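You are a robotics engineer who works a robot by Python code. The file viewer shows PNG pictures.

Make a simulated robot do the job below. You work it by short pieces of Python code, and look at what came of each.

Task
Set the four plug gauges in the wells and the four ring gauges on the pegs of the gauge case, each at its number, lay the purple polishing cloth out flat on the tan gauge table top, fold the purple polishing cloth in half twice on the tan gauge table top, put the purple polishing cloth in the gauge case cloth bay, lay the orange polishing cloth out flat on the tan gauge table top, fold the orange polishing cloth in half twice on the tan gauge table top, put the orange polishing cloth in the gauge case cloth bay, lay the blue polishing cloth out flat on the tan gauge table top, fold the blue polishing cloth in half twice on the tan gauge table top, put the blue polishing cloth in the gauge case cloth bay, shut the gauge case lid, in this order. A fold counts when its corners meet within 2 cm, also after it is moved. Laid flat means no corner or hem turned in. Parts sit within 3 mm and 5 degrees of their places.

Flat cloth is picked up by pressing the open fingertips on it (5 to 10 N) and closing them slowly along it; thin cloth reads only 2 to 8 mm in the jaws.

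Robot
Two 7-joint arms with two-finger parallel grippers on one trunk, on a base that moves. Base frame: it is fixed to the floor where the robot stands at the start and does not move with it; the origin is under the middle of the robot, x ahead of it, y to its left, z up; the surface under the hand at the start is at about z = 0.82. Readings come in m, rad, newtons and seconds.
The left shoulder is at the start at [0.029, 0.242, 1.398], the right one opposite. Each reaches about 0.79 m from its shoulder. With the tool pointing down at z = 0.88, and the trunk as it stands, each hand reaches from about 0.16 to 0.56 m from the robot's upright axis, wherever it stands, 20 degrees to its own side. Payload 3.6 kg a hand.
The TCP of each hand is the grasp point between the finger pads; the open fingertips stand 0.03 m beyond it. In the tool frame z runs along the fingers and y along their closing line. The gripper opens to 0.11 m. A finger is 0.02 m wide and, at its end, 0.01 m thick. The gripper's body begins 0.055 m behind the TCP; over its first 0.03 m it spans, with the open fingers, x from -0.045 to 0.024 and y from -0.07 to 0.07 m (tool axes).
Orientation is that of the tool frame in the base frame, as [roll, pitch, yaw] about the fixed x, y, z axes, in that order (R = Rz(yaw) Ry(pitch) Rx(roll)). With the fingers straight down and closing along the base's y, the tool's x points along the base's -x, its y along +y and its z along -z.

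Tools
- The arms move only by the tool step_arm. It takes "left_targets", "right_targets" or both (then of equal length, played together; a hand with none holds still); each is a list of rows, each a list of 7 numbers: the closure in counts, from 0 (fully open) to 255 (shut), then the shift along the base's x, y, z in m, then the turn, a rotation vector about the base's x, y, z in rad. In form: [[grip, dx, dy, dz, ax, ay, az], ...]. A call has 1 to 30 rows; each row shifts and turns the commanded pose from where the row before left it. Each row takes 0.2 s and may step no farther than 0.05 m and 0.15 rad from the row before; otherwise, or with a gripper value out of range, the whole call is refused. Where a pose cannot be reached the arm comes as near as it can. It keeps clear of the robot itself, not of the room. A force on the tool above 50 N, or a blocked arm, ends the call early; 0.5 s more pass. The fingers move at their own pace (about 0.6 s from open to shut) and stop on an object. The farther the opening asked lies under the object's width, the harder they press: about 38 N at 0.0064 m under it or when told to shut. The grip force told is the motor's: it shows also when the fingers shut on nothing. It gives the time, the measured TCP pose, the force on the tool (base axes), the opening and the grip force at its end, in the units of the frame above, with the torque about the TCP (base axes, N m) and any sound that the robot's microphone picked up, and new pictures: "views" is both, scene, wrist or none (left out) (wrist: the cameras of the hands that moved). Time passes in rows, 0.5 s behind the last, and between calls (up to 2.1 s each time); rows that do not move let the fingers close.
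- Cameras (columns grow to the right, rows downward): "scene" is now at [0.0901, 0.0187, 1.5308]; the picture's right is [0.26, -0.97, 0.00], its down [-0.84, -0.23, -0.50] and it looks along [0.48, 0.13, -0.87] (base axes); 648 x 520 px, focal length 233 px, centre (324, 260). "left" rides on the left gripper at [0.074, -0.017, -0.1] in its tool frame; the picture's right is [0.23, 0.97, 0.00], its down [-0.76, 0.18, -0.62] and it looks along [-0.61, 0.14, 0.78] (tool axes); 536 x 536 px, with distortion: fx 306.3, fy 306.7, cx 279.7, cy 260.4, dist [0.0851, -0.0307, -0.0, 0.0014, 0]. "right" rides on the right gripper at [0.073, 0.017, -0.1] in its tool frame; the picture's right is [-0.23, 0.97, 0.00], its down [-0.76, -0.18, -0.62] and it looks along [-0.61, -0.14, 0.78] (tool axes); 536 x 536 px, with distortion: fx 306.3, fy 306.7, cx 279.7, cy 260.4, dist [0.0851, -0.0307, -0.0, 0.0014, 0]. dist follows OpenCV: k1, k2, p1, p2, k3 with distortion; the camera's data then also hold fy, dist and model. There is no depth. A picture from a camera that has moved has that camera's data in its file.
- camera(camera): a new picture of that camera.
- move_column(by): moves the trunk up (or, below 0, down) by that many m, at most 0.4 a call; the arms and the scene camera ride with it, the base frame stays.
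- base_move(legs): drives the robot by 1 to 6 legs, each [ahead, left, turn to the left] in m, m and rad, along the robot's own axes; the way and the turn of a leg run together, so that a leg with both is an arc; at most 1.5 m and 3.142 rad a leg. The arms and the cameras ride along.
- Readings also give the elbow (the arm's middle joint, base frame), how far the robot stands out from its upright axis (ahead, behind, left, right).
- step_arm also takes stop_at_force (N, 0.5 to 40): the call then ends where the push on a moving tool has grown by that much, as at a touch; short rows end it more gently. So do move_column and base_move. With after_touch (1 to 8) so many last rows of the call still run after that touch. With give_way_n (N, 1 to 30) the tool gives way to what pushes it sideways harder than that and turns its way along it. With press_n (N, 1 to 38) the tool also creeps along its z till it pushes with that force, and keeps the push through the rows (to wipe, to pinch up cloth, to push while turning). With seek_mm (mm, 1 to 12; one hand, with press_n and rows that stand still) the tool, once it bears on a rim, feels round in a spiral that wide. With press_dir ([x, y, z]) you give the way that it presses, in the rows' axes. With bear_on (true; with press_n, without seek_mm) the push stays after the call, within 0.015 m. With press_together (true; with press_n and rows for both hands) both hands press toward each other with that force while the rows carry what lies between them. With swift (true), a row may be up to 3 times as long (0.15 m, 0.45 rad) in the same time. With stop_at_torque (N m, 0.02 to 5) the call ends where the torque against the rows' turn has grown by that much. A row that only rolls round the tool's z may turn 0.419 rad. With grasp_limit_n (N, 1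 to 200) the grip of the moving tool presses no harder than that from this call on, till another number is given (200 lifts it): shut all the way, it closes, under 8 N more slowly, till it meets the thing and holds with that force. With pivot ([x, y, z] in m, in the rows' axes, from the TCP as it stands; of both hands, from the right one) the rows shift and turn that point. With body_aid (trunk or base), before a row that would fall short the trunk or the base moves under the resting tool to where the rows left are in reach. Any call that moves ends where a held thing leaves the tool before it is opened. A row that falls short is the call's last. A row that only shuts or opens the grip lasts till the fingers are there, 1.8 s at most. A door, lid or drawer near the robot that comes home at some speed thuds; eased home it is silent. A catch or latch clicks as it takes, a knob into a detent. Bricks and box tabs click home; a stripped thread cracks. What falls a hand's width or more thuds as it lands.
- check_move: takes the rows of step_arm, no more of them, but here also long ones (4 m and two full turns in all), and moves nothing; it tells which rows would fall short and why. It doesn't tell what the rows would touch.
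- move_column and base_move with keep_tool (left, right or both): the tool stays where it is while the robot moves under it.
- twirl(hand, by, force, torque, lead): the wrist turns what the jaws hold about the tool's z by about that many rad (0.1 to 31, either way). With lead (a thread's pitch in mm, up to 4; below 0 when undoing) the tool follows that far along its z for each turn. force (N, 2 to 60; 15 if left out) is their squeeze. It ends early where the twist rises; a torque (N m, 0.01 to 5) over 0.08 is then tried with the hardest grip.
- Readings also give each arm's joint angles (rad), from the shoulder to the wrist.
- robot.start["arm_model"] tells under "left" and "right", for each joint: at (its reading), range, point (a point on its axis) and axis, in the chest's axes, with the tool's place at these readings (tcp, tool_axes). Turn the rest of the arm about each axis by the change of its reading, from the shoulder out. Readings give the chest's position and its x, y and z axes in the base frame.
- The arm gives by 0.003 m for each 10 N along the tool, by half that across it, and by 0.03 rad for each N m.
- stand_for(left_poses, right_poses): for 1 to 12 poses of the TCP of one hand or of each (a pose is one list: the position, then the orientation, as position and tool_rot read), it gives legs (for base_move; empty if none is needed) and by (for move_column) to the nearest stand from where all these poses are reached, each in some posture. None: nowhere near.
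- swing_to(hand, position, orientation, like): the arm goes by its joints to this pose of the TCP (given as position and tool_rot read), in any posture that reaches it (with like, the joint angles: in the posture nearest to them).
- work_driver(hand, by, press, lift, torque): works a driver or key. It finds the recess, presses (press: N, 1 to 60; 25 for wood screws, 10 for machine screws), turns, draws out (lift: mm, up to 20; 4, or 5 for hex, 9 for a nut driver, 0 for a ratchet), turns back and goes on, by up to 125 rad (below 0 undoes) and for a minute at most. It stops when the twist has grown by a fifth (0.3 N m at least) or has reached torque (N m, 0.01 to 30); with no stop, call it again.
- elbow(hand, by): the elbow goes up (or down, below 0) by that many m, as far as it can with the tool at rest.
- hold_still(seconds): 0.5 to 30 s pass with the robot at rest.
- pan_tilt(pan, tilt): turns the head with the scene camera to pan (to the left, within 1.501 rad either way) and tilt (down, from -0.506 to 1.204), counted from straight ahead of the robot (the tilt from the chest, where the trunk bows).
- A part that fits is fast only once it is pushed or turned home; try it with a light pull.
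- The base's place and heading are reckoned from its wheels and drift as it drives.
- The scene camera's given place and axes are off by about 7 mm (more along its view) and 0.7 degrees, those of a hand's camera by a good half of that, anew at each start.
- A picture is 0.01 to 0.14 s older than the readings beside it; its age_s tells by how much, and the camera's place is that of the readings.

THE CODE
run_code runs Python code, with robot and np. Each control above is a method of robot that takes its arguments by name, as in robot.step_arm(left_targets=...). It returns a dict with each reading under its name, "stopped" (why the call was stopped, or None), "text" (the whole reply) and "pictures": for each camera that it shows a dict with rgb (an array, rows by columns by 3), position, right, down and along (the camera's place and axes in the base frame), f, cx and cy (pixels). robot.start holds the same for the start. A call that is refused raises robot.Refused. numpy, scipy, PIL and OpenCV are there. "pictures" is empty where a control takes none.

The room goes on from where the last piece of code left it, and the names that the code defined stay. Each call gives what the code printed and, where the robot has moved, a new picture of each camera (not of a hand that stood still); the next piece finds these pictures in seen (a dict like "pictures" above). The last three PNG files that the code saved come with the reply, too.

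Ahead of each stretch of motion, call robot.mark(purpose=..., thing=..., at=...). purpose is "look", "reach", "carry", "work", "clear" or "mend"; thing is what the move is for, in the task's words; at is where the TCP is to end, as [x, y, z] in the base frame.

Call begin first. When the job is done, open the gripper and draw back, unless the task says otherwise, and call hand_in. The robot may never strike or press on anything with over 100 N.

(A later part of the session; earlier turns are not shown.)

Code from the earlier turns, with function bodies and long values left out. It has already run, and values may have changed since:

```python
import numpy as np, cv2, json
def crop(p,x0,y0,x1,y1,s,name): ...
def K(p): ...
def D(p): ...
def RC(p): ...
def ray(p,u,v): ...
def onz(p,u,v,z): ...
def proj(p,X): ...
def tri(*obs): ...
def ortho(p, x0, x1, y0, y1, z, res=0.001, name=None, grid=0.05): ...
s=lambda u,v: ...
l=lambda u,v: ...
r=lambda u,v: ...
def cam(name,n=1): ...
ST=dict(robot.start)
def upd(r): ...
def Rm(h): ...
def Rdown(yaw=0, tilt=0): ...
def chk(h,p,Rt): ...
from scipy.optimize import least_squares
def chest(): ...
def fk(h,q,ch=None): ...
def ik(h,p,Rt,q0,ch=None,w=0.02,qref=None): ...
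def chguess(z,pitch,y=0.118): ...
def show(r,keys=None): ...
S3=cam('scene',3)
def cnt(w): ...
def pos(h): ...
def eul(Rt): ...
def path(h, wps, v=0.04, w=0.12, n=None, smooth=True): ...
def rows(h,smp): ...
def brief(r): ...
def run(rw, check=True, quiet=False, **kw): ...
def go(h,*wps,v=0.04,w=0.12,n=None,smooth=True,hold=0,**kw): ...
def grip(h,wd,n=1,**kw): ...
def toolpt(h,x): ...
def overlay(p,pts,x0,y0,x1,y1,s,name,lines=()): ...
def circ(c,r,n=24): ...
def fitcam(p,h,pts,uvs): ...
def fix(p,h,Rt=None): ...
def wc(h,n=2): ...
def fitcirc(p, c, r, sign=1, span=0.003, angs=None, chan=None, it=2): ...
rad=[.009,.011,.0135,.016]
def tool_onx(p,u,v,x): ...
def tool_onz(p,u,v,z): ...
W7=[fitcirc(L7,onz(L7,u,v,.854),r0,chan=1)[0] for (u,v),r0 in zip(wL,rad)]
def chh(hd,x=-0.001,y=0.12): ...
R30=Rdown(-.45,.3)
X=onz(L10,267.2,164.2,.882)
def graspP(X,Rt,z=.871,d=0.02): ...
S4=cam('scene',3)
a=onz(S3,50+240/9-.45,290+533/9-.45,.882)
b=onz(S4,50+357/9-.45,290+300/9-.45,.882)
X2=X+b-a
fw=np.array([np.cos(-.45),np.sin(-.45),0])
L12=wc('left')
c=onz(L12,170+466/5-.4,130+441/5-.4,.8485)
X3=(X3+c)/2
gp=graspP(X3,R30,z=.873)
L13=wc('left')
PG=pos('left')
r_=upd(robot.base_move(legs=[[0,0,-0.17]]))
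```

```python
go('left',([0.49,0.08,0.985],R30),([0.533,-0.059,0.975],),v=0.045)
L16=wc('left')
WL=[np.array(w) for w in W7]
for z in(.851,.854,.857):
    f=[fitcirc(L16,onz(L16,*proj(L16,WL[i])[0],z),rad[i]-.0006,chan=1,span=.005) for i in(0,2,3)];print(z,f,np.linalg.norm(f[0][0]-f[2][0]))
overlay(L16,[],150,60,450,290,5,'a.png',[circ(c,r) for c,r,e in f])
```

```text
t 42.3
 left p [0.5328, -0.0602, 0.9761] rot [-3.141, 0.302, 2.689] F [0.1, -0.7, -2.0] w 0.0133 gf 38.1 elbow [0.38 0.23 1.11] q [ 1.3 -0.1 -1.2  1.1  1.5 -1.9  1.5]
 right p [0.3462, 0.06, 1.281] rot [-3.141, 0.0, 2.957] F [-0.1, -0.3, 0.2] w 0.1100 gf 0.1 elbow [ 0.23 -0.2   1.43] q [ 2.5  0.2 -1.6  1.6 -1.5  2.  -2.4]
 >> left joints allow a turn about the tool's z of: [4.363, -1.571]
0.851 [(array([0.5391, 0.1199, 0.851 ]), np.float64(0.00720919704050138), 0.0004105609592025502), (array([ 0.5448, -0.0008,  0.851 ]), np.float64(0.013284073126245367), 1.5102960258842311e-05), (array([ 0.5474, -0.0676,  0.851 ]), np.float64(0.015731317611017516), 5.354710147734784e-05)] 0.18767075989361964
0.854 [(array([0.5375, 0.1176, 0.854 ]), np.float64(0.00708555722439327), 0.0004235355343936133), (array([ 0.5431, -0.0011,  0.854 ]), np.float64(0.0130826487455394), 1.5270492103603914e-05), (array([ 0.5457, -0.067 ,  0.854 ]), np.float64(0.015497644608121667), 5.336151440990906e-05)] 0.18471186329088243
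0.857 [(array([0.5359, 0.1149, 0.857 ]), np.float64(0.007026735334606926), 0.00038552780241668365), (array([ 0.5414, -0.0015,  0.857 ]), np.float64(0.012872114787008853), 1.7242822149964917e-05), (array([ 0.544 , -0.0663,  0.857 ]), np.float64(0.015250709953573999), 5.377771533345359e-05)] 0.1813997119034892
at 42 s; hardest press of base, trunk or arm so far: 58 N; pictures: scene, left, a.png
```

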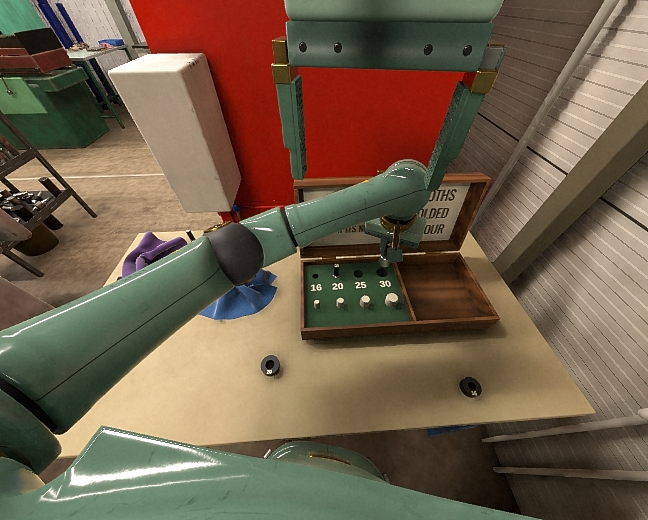

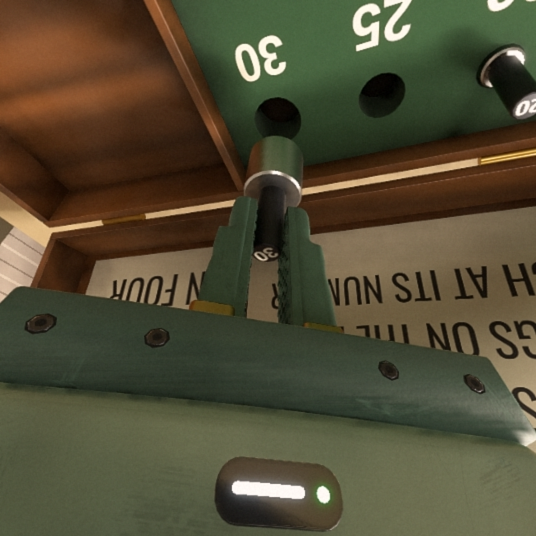

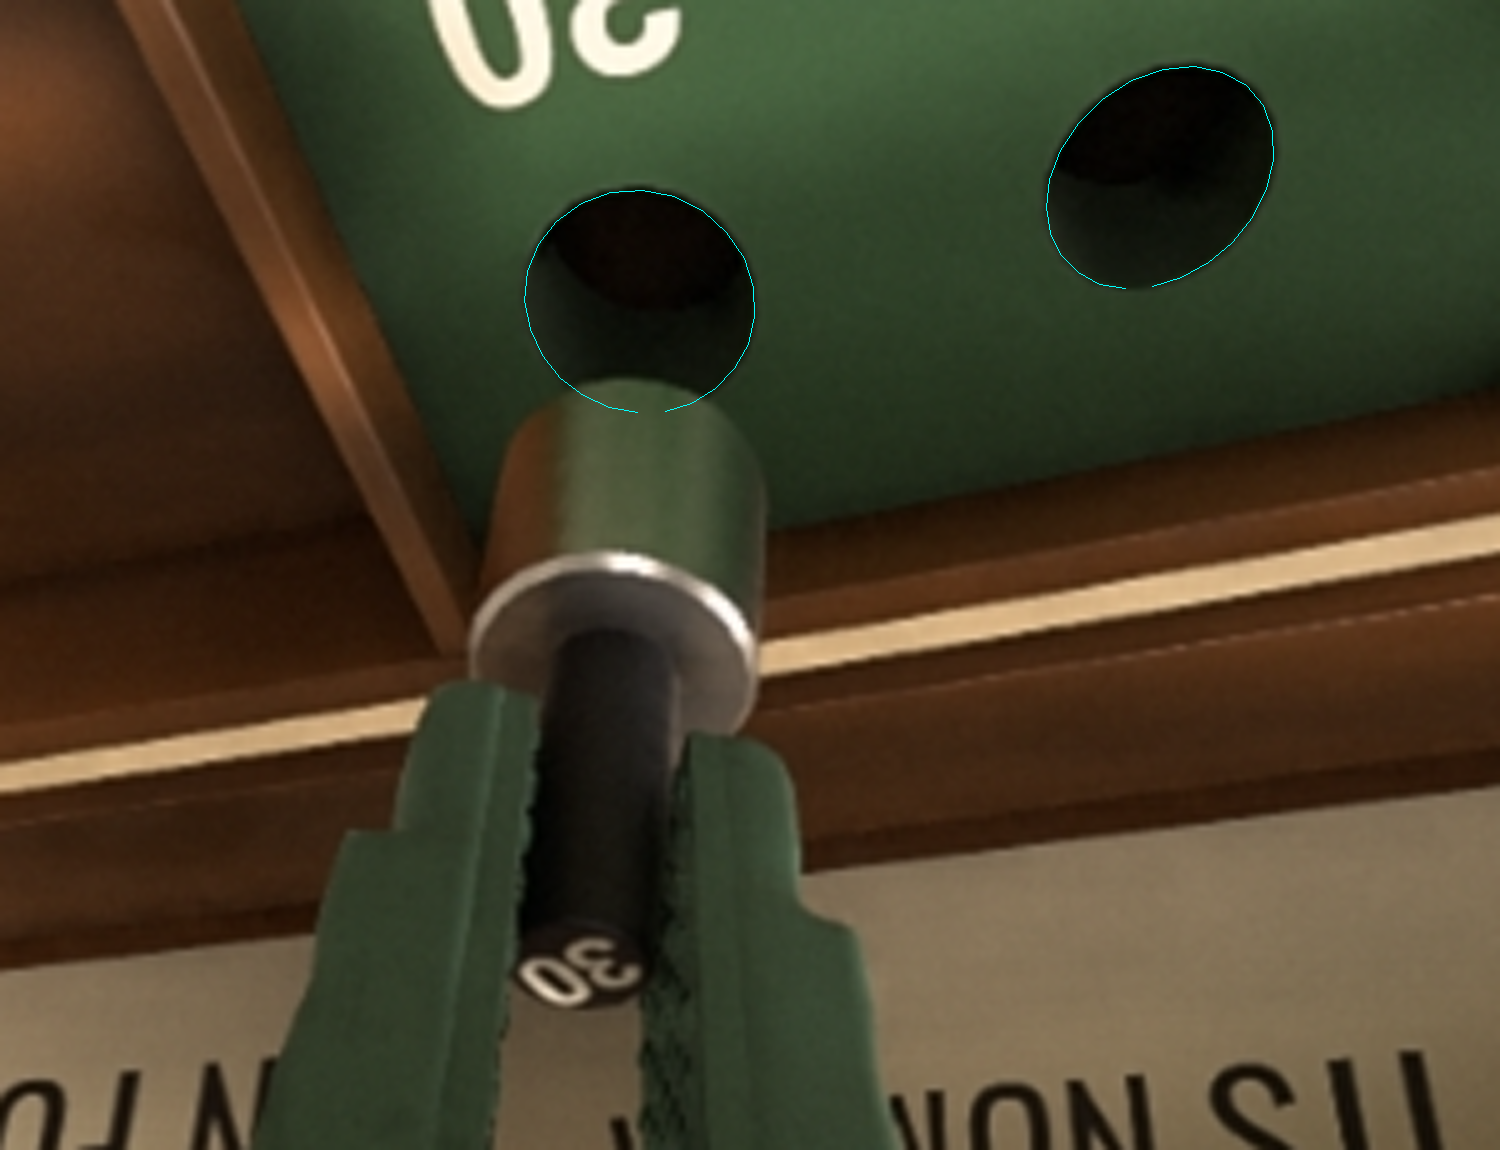

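```python
def foot(p,c,r,yaw,dzs=(0,),half=60):
    out=[]
    for dz in dzs:
        c2=onz(p,*proj(p,c)[0],c[2]+dz);out.append(fitcirc(p,c2,r,sign=0,chan=1,angs=np.degrees(yaw)+180+np.arange(-half,half+1,4),span=.002))
    return out
off=np.array([X3[0],X3[1],.8205])-PG
f=foot(L16,pos('left')+off,.015,-.45,(-.002,0,.002));print(f,pos('left')+off)
off=f[1][0]-pos('left')
w30=np.array([.5454,-.0669,.8545])
go('left',(w30-off+[0,0,.007],R30),v=0.02)
L17=wc('left')
for z in(.8525,.8545,.8565):
    print(z,fitcirc(L17,onz(L17,*proj(L17,w30)[0],z),.0155,chan=1,angs=155+np.arange(-70,71,4)),fitcirc(L17,onz(L17,*proj(L17,[.543,-.0011,.8545])[0],z),.013,chan=1))
f=foot(L17,pos('left')+off,.015,-.45,(-.002,0,.002));print(f)
overlay(L17,[],210,100,350,240,8,'a.png',[circ(f[1][0],f[1][1])])
```

```text
[(array([ 0.5397, -0.0626,  0.9015]), np.float64(0.014620223305427399), 5.746957370641147e-05), (array([ 0.5382, -0.0621,  0.9035]), np.float64(0.014399548668083583), 6.341145949698146e-05), (array([ 0.5368, -0.0616,  0.9055]), np.float64(0.014250803990635505), 5.0859023896658126e-05)] [ 0.5395 -0.0628  0.9035]
t 43.4
 left p [0.5407, -0.064, 0.9333] rot [-3.14, 0.3, 2.69] F [0.5, -0.1, -1.8] w 0.0133 gf 38.1 elbow [0.37 0.22 1.1 ] q [ 1.3 -0.1 -1.2  1.   1.3 -1.8  1.3]
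 right p [0.3464, 0.0598, 1.281] rot [-3.141, 0.0, 2.957] F [0.1, -0.3, -0.2] w 0.1100 gf 0.0 elbow [ 0.23 -0.2   1.43] q [ 2.5  0.2 -1.6  1.6 -1.5  2.  -2.4]
 >> left joints allow a turn about the tool's z of: [4.363, -1.92]
0.8525 (array([ 0.5459, -0.0674,  0.8525]), np.float64(0.015699773767170386), 1.1731422036611272e-05) (array([ 0.5433, -0.0011,  0.8525]), np.float64(0.013231154627634915), 3.2961350482237184e-05)
0.8545 (array([ 0.5445, -0.0669,  0.8545]), np.float64(0.015513155321512808), 1.239818394004142e-05) (array([ 0.542 , -0.0015,  0.8545]), np.float64(0.013066508277920573), 3.516185879667123e-05)
0.8565 (array([ 0.5432, -0.0665,  0.8565]), np.float64(0.015339205070985181), 2.519485153838457e-05) (array([ 0.5407, -0.0019,  0.8565]), np.float64(0.012890089108110578), 3.409155139813734e-05)
[(array([ 0.5478, -0.0669,  0.8587]), np.float64(0.015146229443284939), 6.113672102897843e-05), (array([ 0.5464, -0.0664,  0.8607]), np.float64(0.014920333088523995), 5.648164555412637e-05), (array([ 0.5449, -0.0659,  0.8627]), np.float64(0.014688921806300347), 4.974328973696359e-05)]
at 43 s; hardest press of base, trunk or arm so far: 58 N; pictures: scene, left, a.png
```

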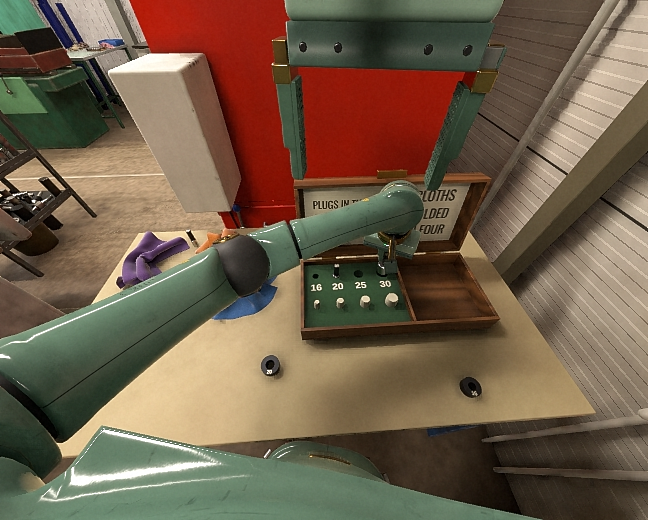

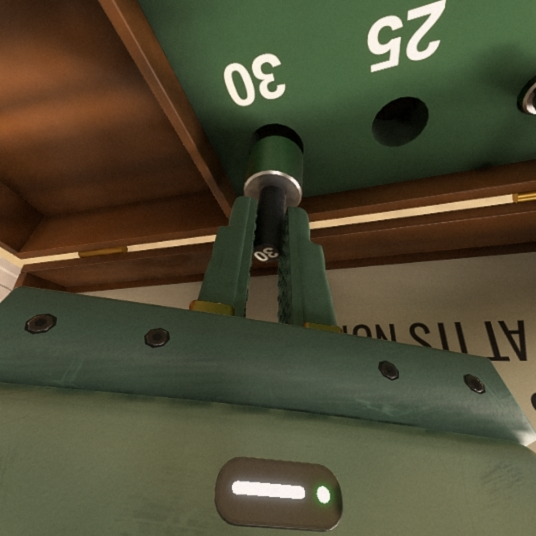

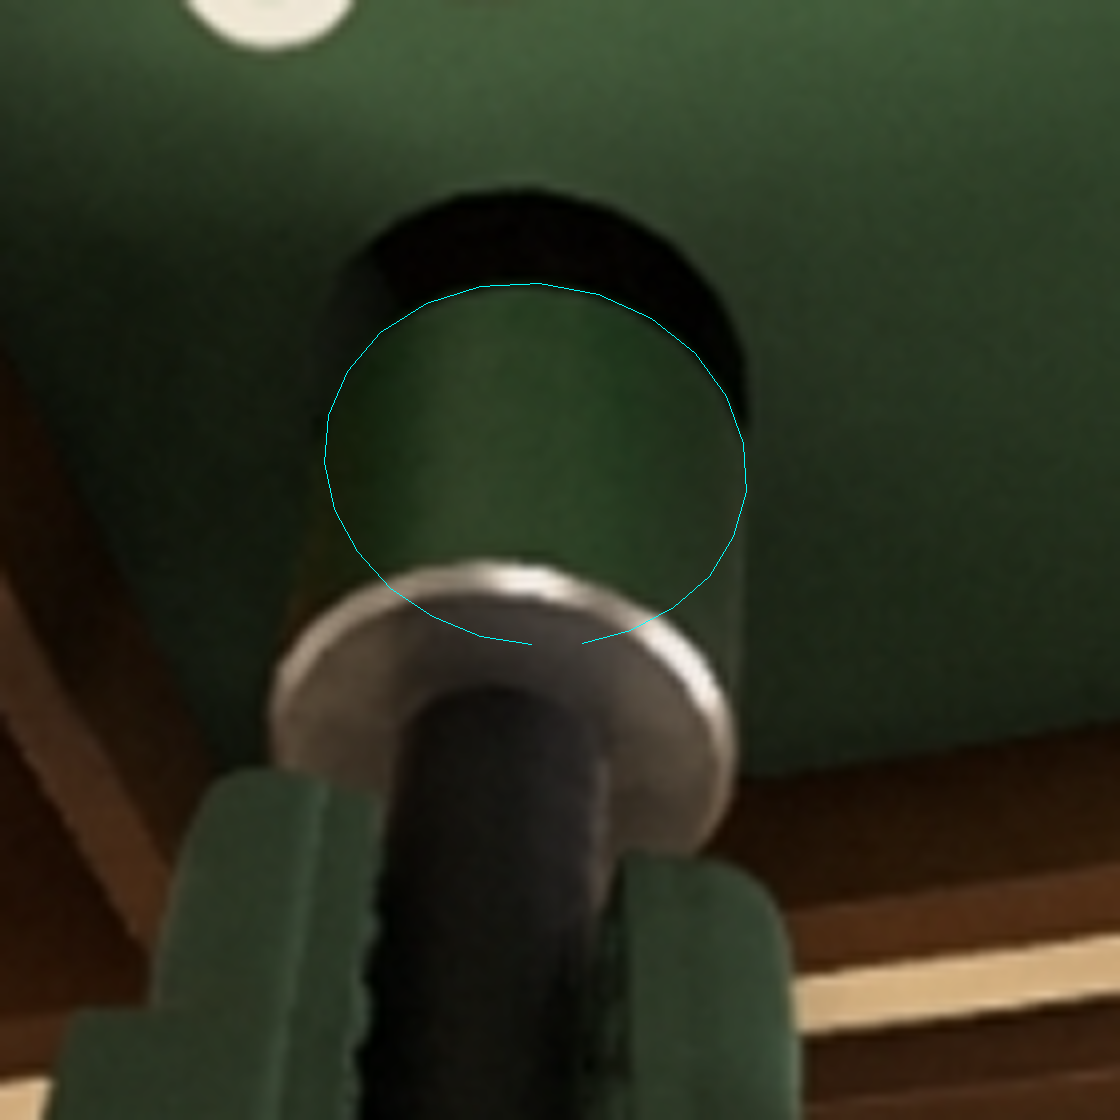

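```python
def insert(h,dxy,z0,z1,F=7):
    p=pos(h);t=p+[dxy[0],dxy[1],0]
    return go(h,([t[0],t[1],z0],),([t[0],t[1],z1],),v=0.005,smooth=False,stop_at_force=F)
r_=insert('left',(-.0014,-.0006),.930,.889)
```

```text
t 45.7
 left p [0.5396, -0.0653, 0.9006] rot [-3.14, 0.302, 2.691] F [0.6, -0.6, -1.4] w 0.0133 gf 38.1 elbow [0.37 0.22 1.08] q [ 1.2 -0.2 -1.2  1.   1.3 -1.7  1.3]
 right p [0.3458, 0.0601, 1.2812] rot [-3.141, 0.002, 2.957] F [-0.3, 0.2, -0.2] w 0.1100 gf 0.0 elbow [ 0.23 -0.2   1.43] q [ 2.5  0.2 -1.6  1.6 -1.5  2.  -2.4]
 >> left joints allow a turn about the tool's z of: [4.189, -1.745]
 >> stopped in row 9 (left hand): the force on the tool changed by as much as was asked; the commanded pose now lies on the row's line, as far along as the tool got
at 46 s; hardest press of base, trunk or arm so far: 58 N; pictures: scene, left
```

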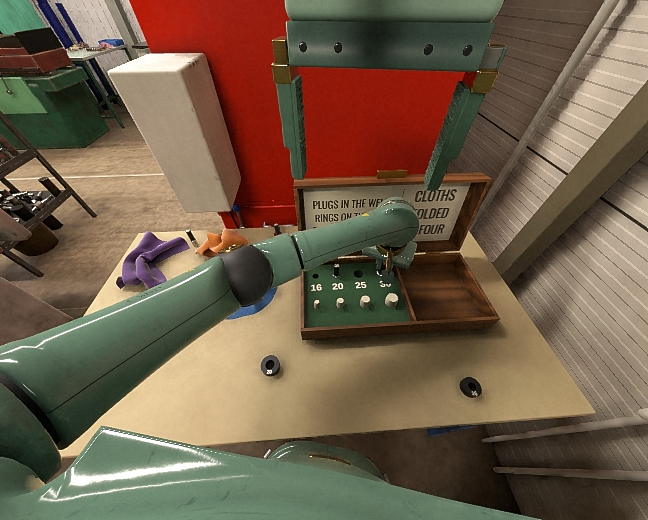

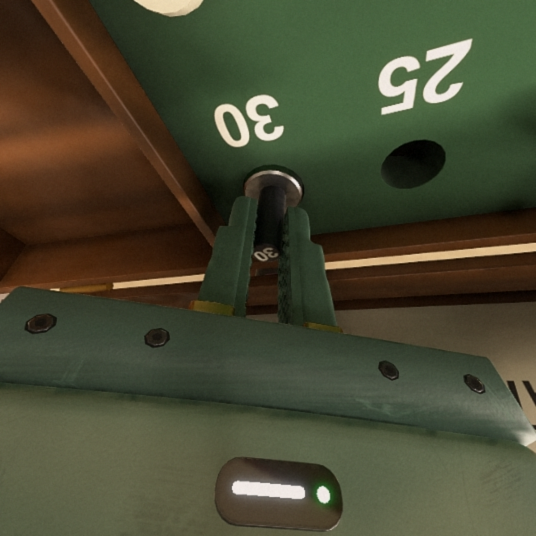

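```python
p=pos('left')
robot.mark(purpose='clear',thing='plug gauge 30',at=[p[0]-.01,p[1],0.96])
grip('left',0.038,quiet=True)
go('left',([p[0]-.012,p[1]+.005,0.96],),v=0.035,quiet=True)
L18=wc('left');crop(L18,130,60,530,290,3,'a.png')
R25=Rdown(-.6,.4)
robot.mark(purpose='reach',thing='plug gauge 25',at=[0.70,0.248,0.891])
go('left',([0.51,0.1,0.975],),([0.53,0.25,0.975],),([0.6,0.30,0.965],),([0.672,0.27,0.945],R25),v=0.045)
L19=wc('left');crop(L19,170,80,370,280,5,'b.png')
```

```text
t 50.6
 left p [0.6714, 0.271, 0.9439] rot [-3.14, 0.398, 2.539] F [0.3, -0.5, -0.3] w 0.0382 gf 0.1 elbow [0.37 0.46 1.08] q [ 1.1  0.6 -0.8  1.3  1.5 -1.6  0.5]
 right p [0.3462, 0.0602, 1.2811] rot [-3.141, 0.002, 2.957] F [0.2, 0.1, 0.2] w 0.1100 gf 0.0 elbow [ 0.23 -0.2   1.43] q [ 2.5  0.2 -1.6  1.6 -1.5  2.  -2.4]
 >> left joints allow a turn about the tool's z of: [3.491, -2.443]
at 51 s; hardest press of base, trunk or arm so far: 58 N; pictures: scene, left, a.png, b.png
```

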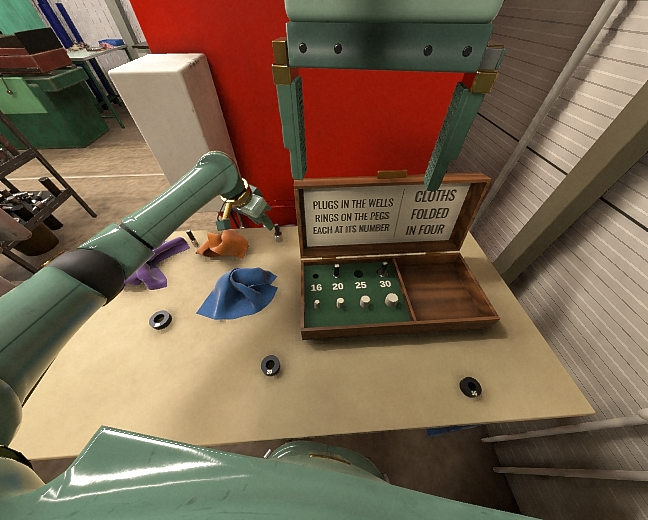

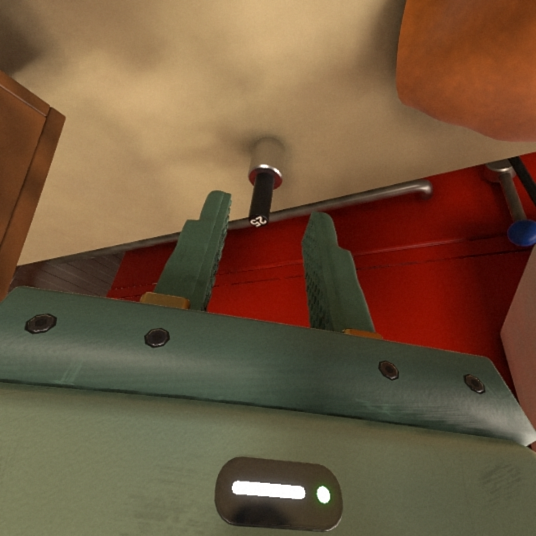

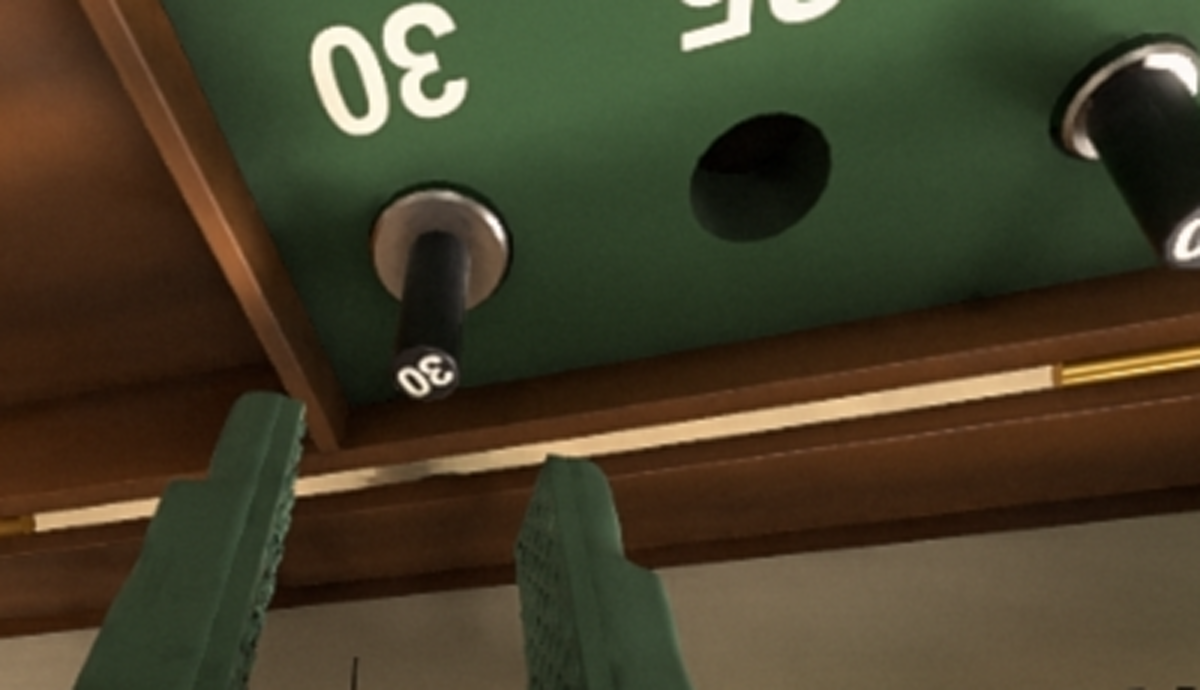

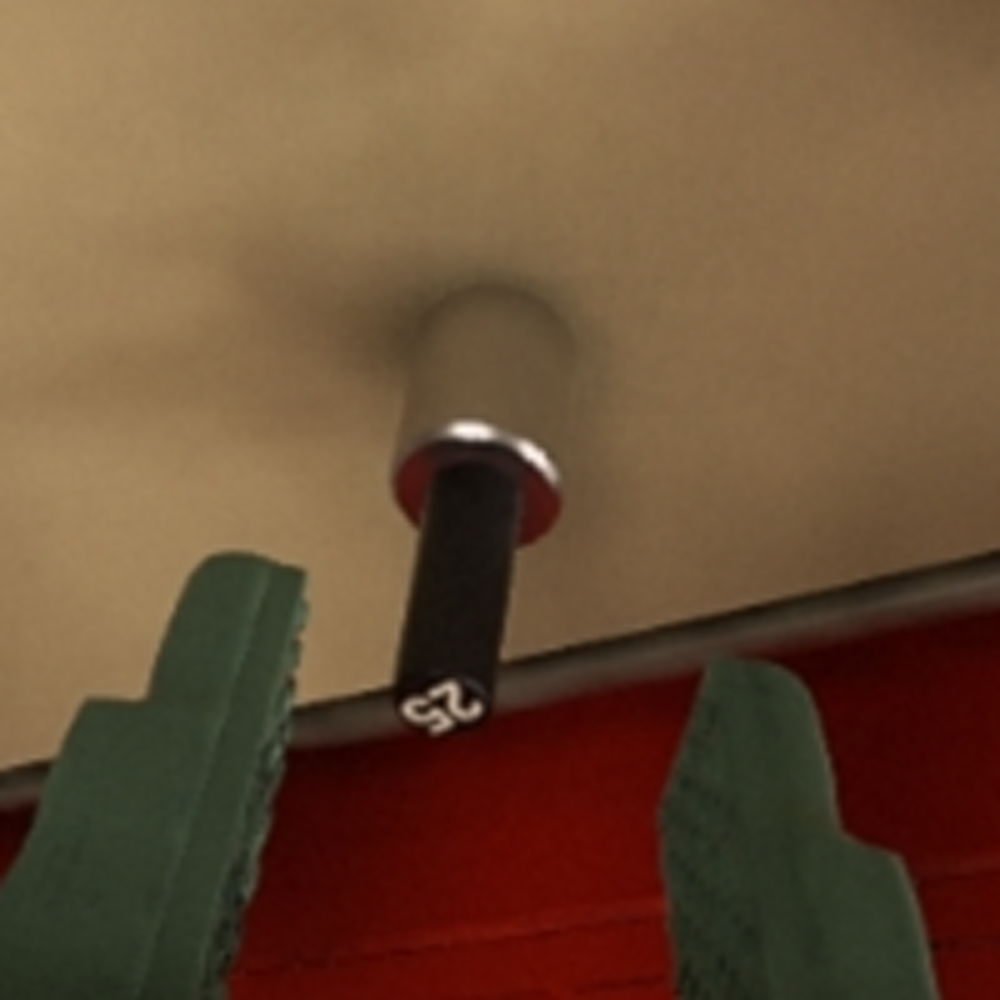

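```python
def plugfit(p,top,sh,z0=.819):
    f=lambda x:np.r_[(proj(p,[[x[0],x[1],x[2]+.0645],[x[0],x[1],x[2]+.0275]])-[top,sh]).ravel(),(x[2]-z0)/.003]
    s_=least_squares(f,onz(p,*top,z0+.0645)-[0,0,.0645]);return s_.x,s_.fun
px=lambda u,v,x0,y0,s:(x0+(u+.5)/s-.5,y0+(v+.5)/s-.5)
X,e=plugfit(L19,px(443,706,170,80,5),px(478,488,170,80,5));print(X,e,'lid corner',onz(L19,66,119,.86))
gp=graspP(X,R25,z=X[2]+.053)
go('left',(gp-R25.apply([0,0,.03]),R25),(gp,),v=0.025)
L20=wc('left')
def plugov(p,X,r,name='a.png'): overlay(p,[toolpt('left',[0,0,.02])],170,110,370,310,5,name,[circ(X+[0,0,.0645],.0066),circ(X+[0,0,.0275],r),circ(X,r)])
plugov(L20,X,.0125)
```

```text
[0.7145 0.2388 0.8215] [ 0.3734 -0.9107 -0.387   0.8071  0.8357] lid corner [0.6306 0.1544 0.86  ]
t 52.1
 left p [0.7084, 0.2428, 0.8929] rot [-3.14, 0.4, 2.539] F [0.2, -0.3, -0.3] w 0.0382 gf 0.2 elbow [0.38 0.4  1.07] q [ 1.1  0.4 -0.8  0.9  1.4 -1.4  0.3]
 right p [0.3461, 0.0602, 1.2811] rot [-3.141, 0.0, 2.957] F [0.0, 0.1, 0.2] w 0.1100 gf 0.0 elbow [ 0.23 -0.2   1.43] q [ 2.5  0.2 -1.6  1.6 -1.5  2.  -2.4]
 >> left joints allow a turn about the tool's z of: [3.316, -2.793]
at 52 s; hardest press of base, trunk or arm so far: 58 N; pictures: scene, left, a.png
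```

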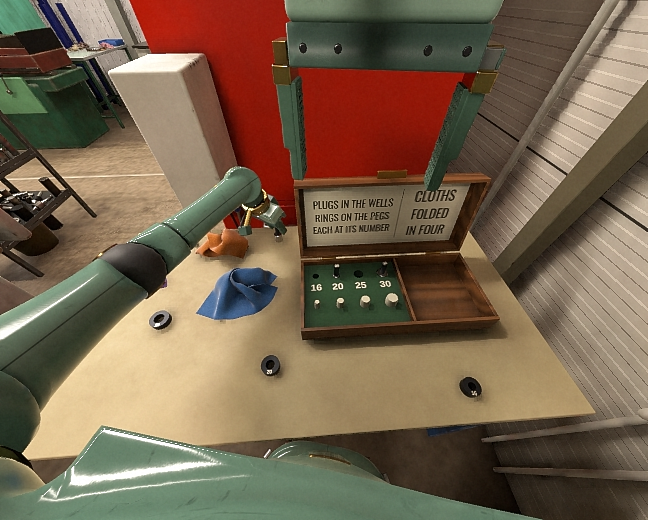

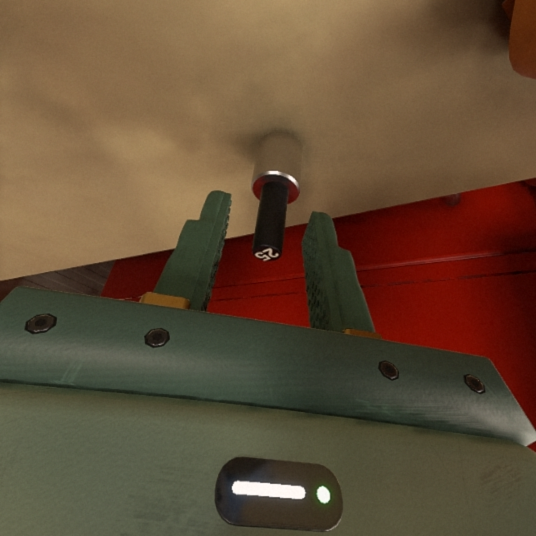

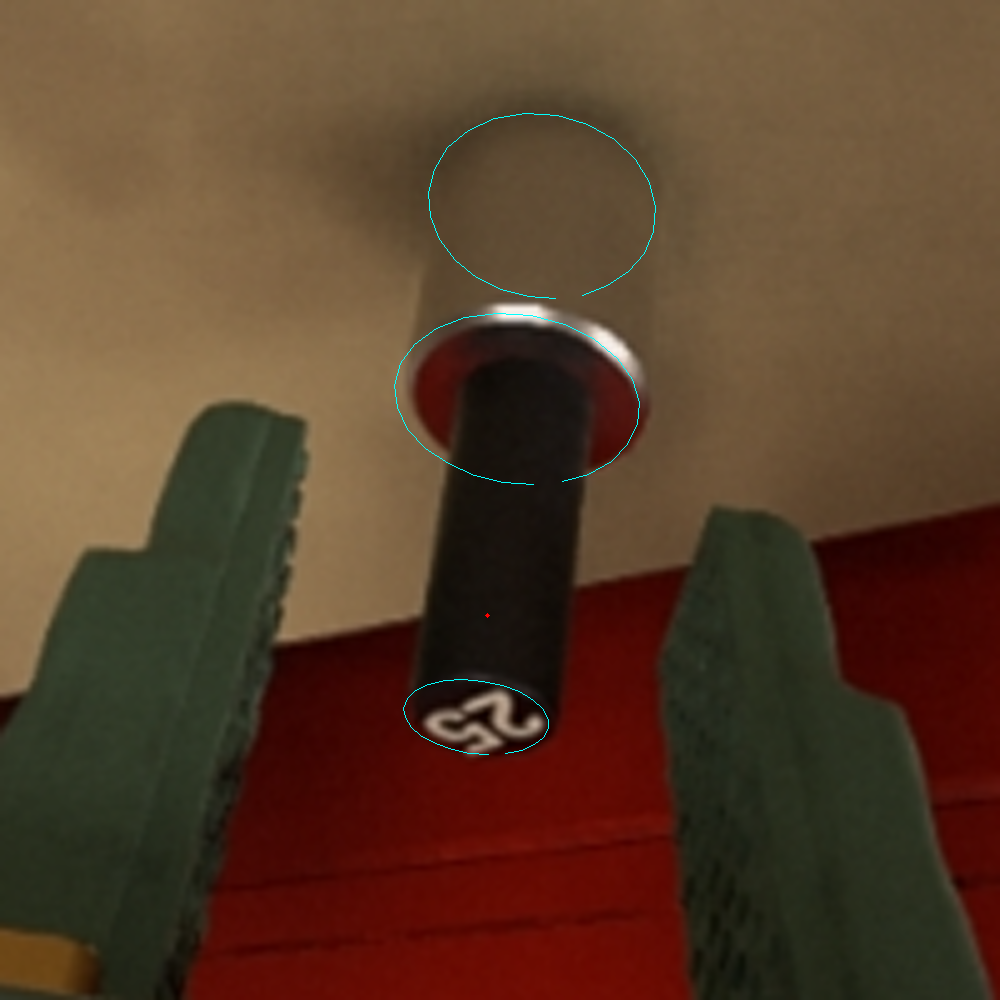

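```python
X,e=plugfit(L20,px(485,720,170,110,5),px(527,390,170,110,5),.8215);print(X,e)
grip('left',0.0,quiet=True);PG=pos('left');off=X-PG;print(ST['left_width'],off)
robot.mark(purpose='carry',thing='plug gauge 25',at=[0.536,0.003,0.90])
go('left',(PG+[-.005,.005,.04],R25),([0.66,0.27,0.975],),([0.55,0.26,0.985],),([0.5,0.16,0.985],),([0.505,0.05,0.985],),([0.531,0.005,0.975],),v=0.045)
L21=wc('left')
for z in(.8525,.8545,.8565):
    print(z,fitcirc(L21,onz(L21,*proj(L21,[.542,-.0015,.8545])[0],z),.013,chan=1))
```

```text
[0.7102 0.2421 0.8245] [ 0.093  -0.4496 -0.0909  0.3651  0.9866]
0.013 [ 0.0013 -0.0008 -0.0689]
t 56.3
 left p [0.5312, 0.0053, 0.9749] rot [-3.141, 0.4, 2.54] F [0.1, -0.3, -1.3] w 0.0130 gf 38.5 elbow [0.39 0.32 1.08] q [ 1.2  0.2 -1.1  1.5  1.4 -1.9  1.3]
 right p [0.3462, 0.06, 1.281] rot [-3.141, 0.0, 2.957] F [0.1, 0.0, -0.1] w 0.1100 gf 0.1 elbow [ 0.23 -0.2   1.43] q [ 2.5  0.2 -1.6  1.6 -1.5  2.  -2.4]
 >> left joints allow a turn about the tool's z of: [4.363, -1.92]
0.8525 (array([ 0.5435, -0.0018,  0.8525]), np.float64(0.013165602209282529), 8.090873027073987e-05)
0.8545 (array([ 0.5423, -0.0012,  0.8545]), np.float64(0.013021058052034486), 7.739005788333536e-05)
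0.8565 (array([ 0.5411, -0.0005,  0.8565]), np.float64(0.012876126947299957), 7.948879172421399e-05)
at 56 s; hardest press of base, trunk or arm so far: 58 N; pictures: scene, left
```

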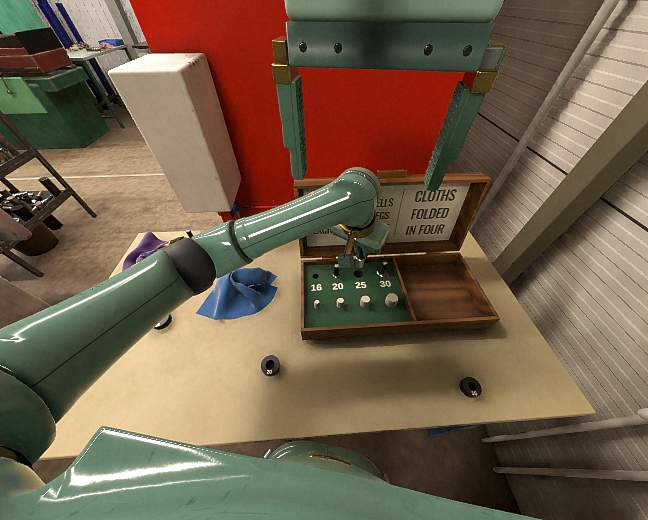

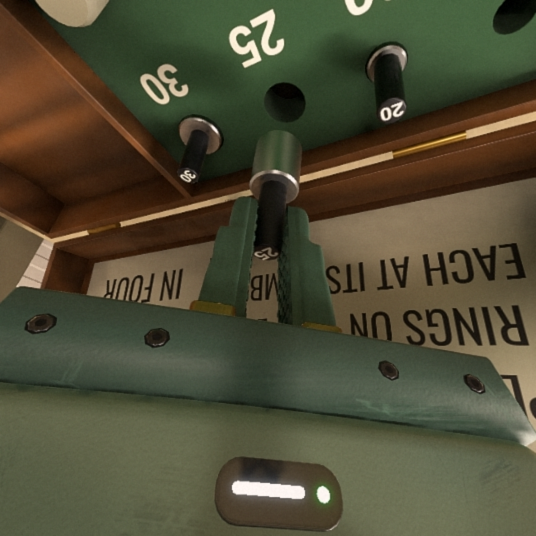

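```python
off=np.array([.0056,-.0038,-.072])
f=foot(L21,pos('left')+off,.0125,-.6,(-.002,0,.002));print(f,pos('left')+off)
w25=np.array([.5416,-.0012,.8545])
go('left',(w25-off+[0,0,.008],R25),v=0.02)
L22=wc('left')
def cmp(p,w,rw,off,rp,yaw,h='left'):
    for dz in(-.002,0,.002):
        print('well',fitcirc(p,onz(p,*proj(p,w)[0],w[2]+dz),rw,chan=1,angs=np.degrees(yaw)+180+np.arange(-70,71,4)))
    f=foot(p,pos(h)+off,rp,yaw,(-.002,0,.002))
    for x in f:print('foot',x)
    overlay(p,[],210,100,350,240,8,'a.png',[circ(f[1][0],f[1][1])])
cmp(L22,w25,.013,off,.0125,-.6)
print('shoulder',fitcirc(L22,pos('left')+off+[0,0,.0265],.0125,sign=-1,angs=180-34+np.arange(-100,101,4),span=.002))
```

```text
[(array([0.5378, 0.0015, 0.9009]), np.float64(0.01234118144730067), 7.291859667669453e-05), (array([0.5362, 0.0023, 0.9029]), np.float64(0.012165781420043199), 6.835714858658756e-05), (array([0.5347, 0.0032, 0.9049]), np.float64(0.011967244283281765), 6.868444596472958e-05)] [0.5368 0.0015 0.9029]
t 57.9
 left p [0.5356, 0.0018, 0.9341] rot [-3.141, 0.4, 2.54] F [0.1, -0.9, -1.5] w 0.0130 gf 38.1 elbow [0.38 0.31 1.06] q [ 1.2  0.1 -1.2  1.5  1.3 -1.8  1.3]
 right p [0.3462, 0.06, 1.281] rot [-3.141, 0.0, 2.957] F [0.1, 0.1, 0.0] w 0.1100 gf 0.1 elbow [ 0.23 -0.2   1.43] q [ 2.5  0.2 -1.6  1.6 -1.5  2.  -2.4]
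 >> left joints allow a turn about the tool's z of: [4.363, -2.094]
well (array([ 0.5429, -0.0024,  0.8525]), np.float64(0.0133680589848444), 8.407467707688721e-05)
well (array([ 0.5414, -0.0016,  0.8545]), np.float64(0.01316501204364472), 7.929777583009096e-05)
well (array([ 0.5399, -0.0008,  0.8565]), np.float64(0.012999341514495237), 6.655905002390036e-05)
foot (array([ 0.5419, -0.0019,  0.8601]), np.float64(0.012473732219813568), 6.224630516538061e-05)
foot (array([ 0.5403, -0.0011,  0.8621]), np.float64(0.012246430007215795), 5.832907164518043e-05)
foot (array([ 0.5388, -0.0002,  0.8641]), np.float64(0.012081559675282296), 5.5982611393928364e-05)
shoulder (array([ 0.5416, -0.0018,  0.8886]), np.float64(0.0128259950720749), 4.954744793870897e-05)
at 58 s; hardest press of base, trunk or arm so far: 58 N; pictures: scene, left, a.png
```

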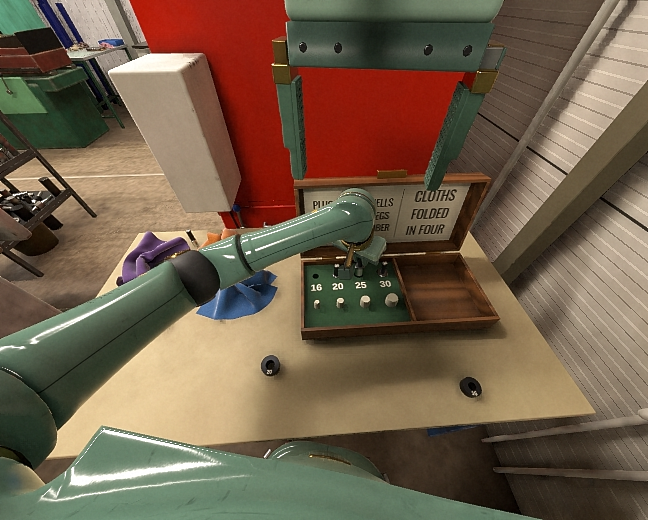

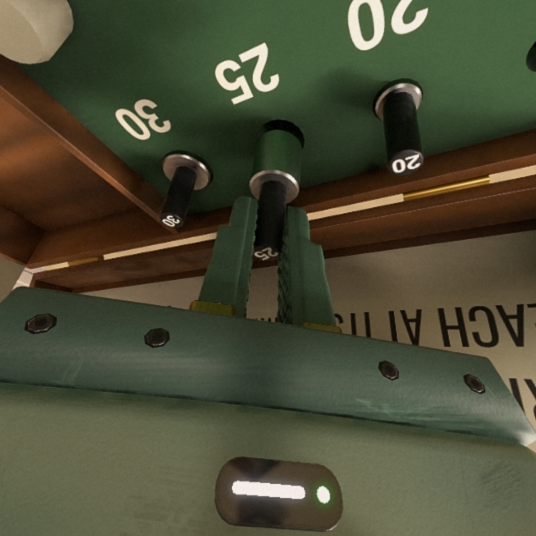

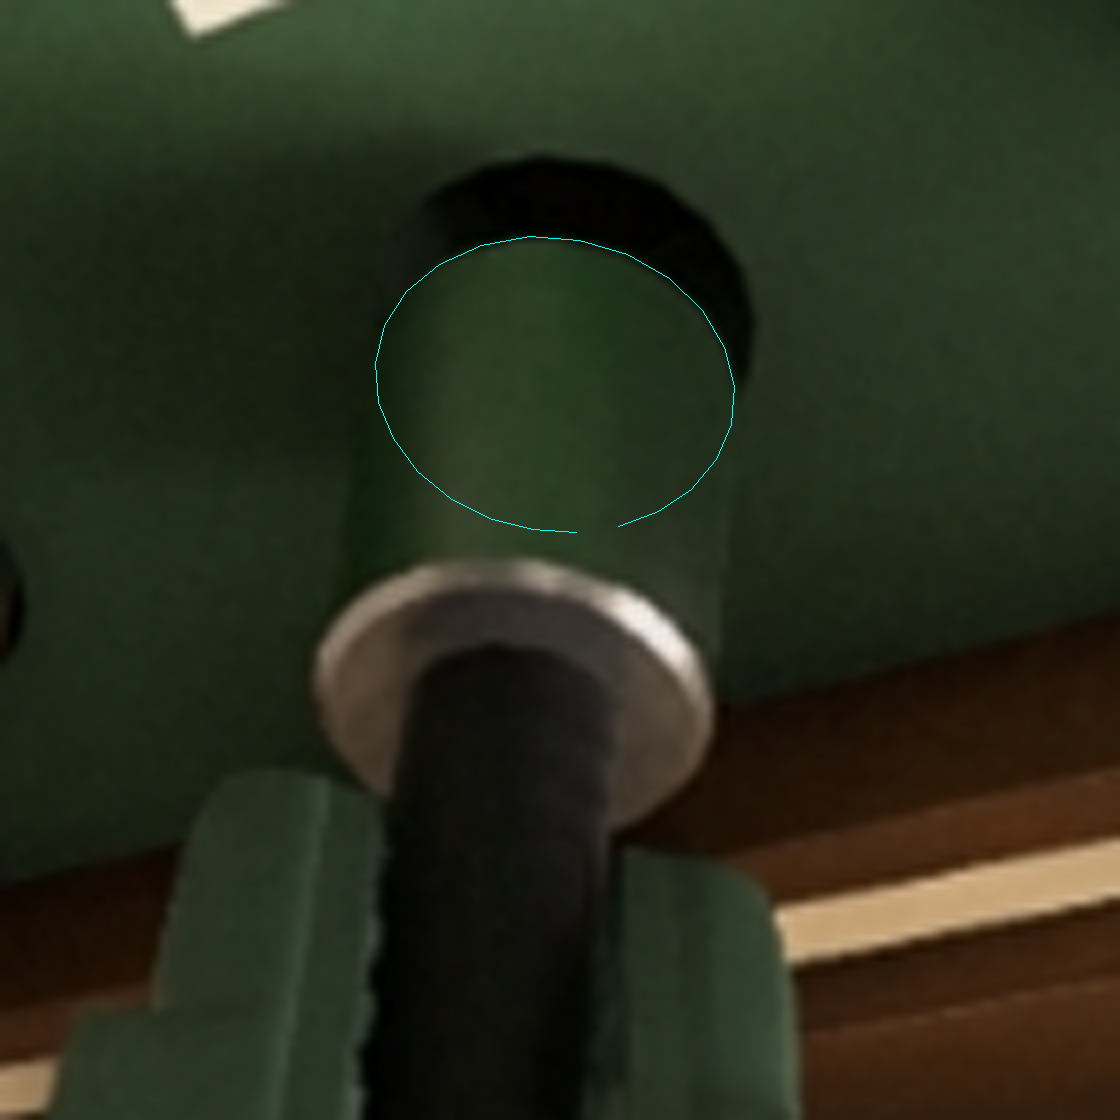

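```python
r_=insert('left',(.0006,-.0003),.930,.889)
```

```text
t 60.4
 left p [0.5361, 0.0012, 0.9004] rot [3.138, 0.403, 2.538] F [0.6, -0.6, -0.1] w 0.0130 gf 38.1 elbow [0.37 0.31 1.04] q [ 1.1  0.1 -1.2  1.4  1.2 -1.7  1.2]
 right p [0.346, 0.0601, 1.2812] rot [-3.141, 0.0, 2.957] F [-0.2, 0.0, 0.0] w 0.1100 gf 0.1 elbow [ 0.23 -0.2   1.43] q [ 2.5  0.2 -1.6  1.6 -1.5  2.  -2.4]
 >> left joints allow a turn about the tool's z of: [4.189, -2.094]
 >> stopped in row 10 (left hand): the force on the tool changed by as much as was asked; the commanded pose now lies on the row's line, as far along as the tool got
at 60 s; hardest press of base, trunk or arm so far: 58 N; pictures: scene, left
```

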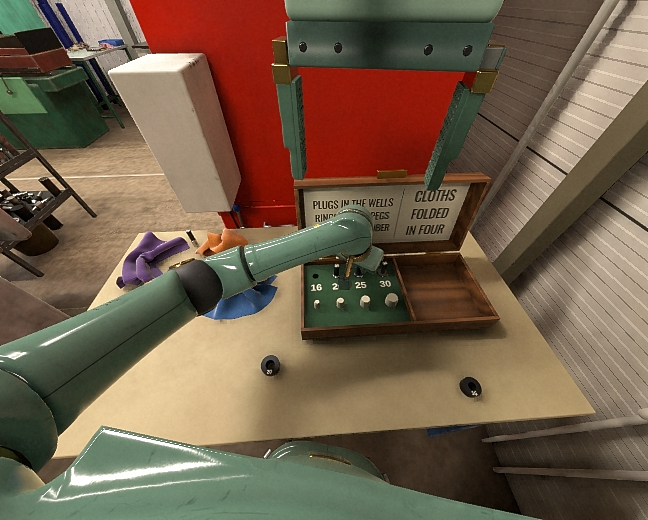

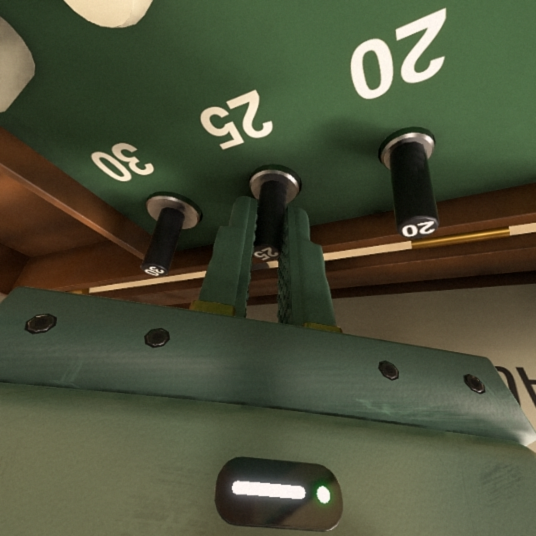

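```python
p=pos('left')
robot.mark(purpose='clear',thing='plug gauge 25',at=[p[0]-.012,p[1]+.008,0.955])
grip('left',0.036,quiet=True)
go('left',([p[0]-.012,p[1]+.008,0.955],),v=0.035,quiet=True)
L23=wc('left');crop(L23,130,40,530,270,3,'a.png')
R16=Rdown(0,.3)
robot.mark(purpose='reach',thing='plug gauge 16',at=[0.685,0.503,0.891])
go('left',([0.50,0.1,0.975],),([0.52,0.25,0.975],Rdown(-.4,.35)),([0.62,0.47,0.975],Rdown(-.05,.3)),([0.668,0.503,0.945],R16),v=0.045)
L24=wc('left');crop(L24,170,80,370,280,5,'b.png')
```

```text
t 65.6
 left p [0.6675, 0.5032, 0.9454] rot [-3.134, 0.297, -3.14] F [0.4, -1.0, -0.1] w 0.0359 gf 0.0 elbow [0.33 0.55 1.11] q [ 1.1  0.9 -0.8  1.2  1.6 -1.7  0.7]
 right p [0.3461, 0.0603, 1.2812] rot [-3.141, 0.002, 2.957] F [0.2, -0.2, -0.1] w 0.1100 gf 0.0 elbow [ 0.23 -0.2   1.43] q [ 2.5  0.2 -1.6  1.6 -1.5  2.  -2.4]
 >> left joints allow a turn about the tool's z of: [3.665, -2.269]
at 66 s; hardest press of base, trunk or arm so far: 58 N; pictures: scene, left, a.png, b.png
```

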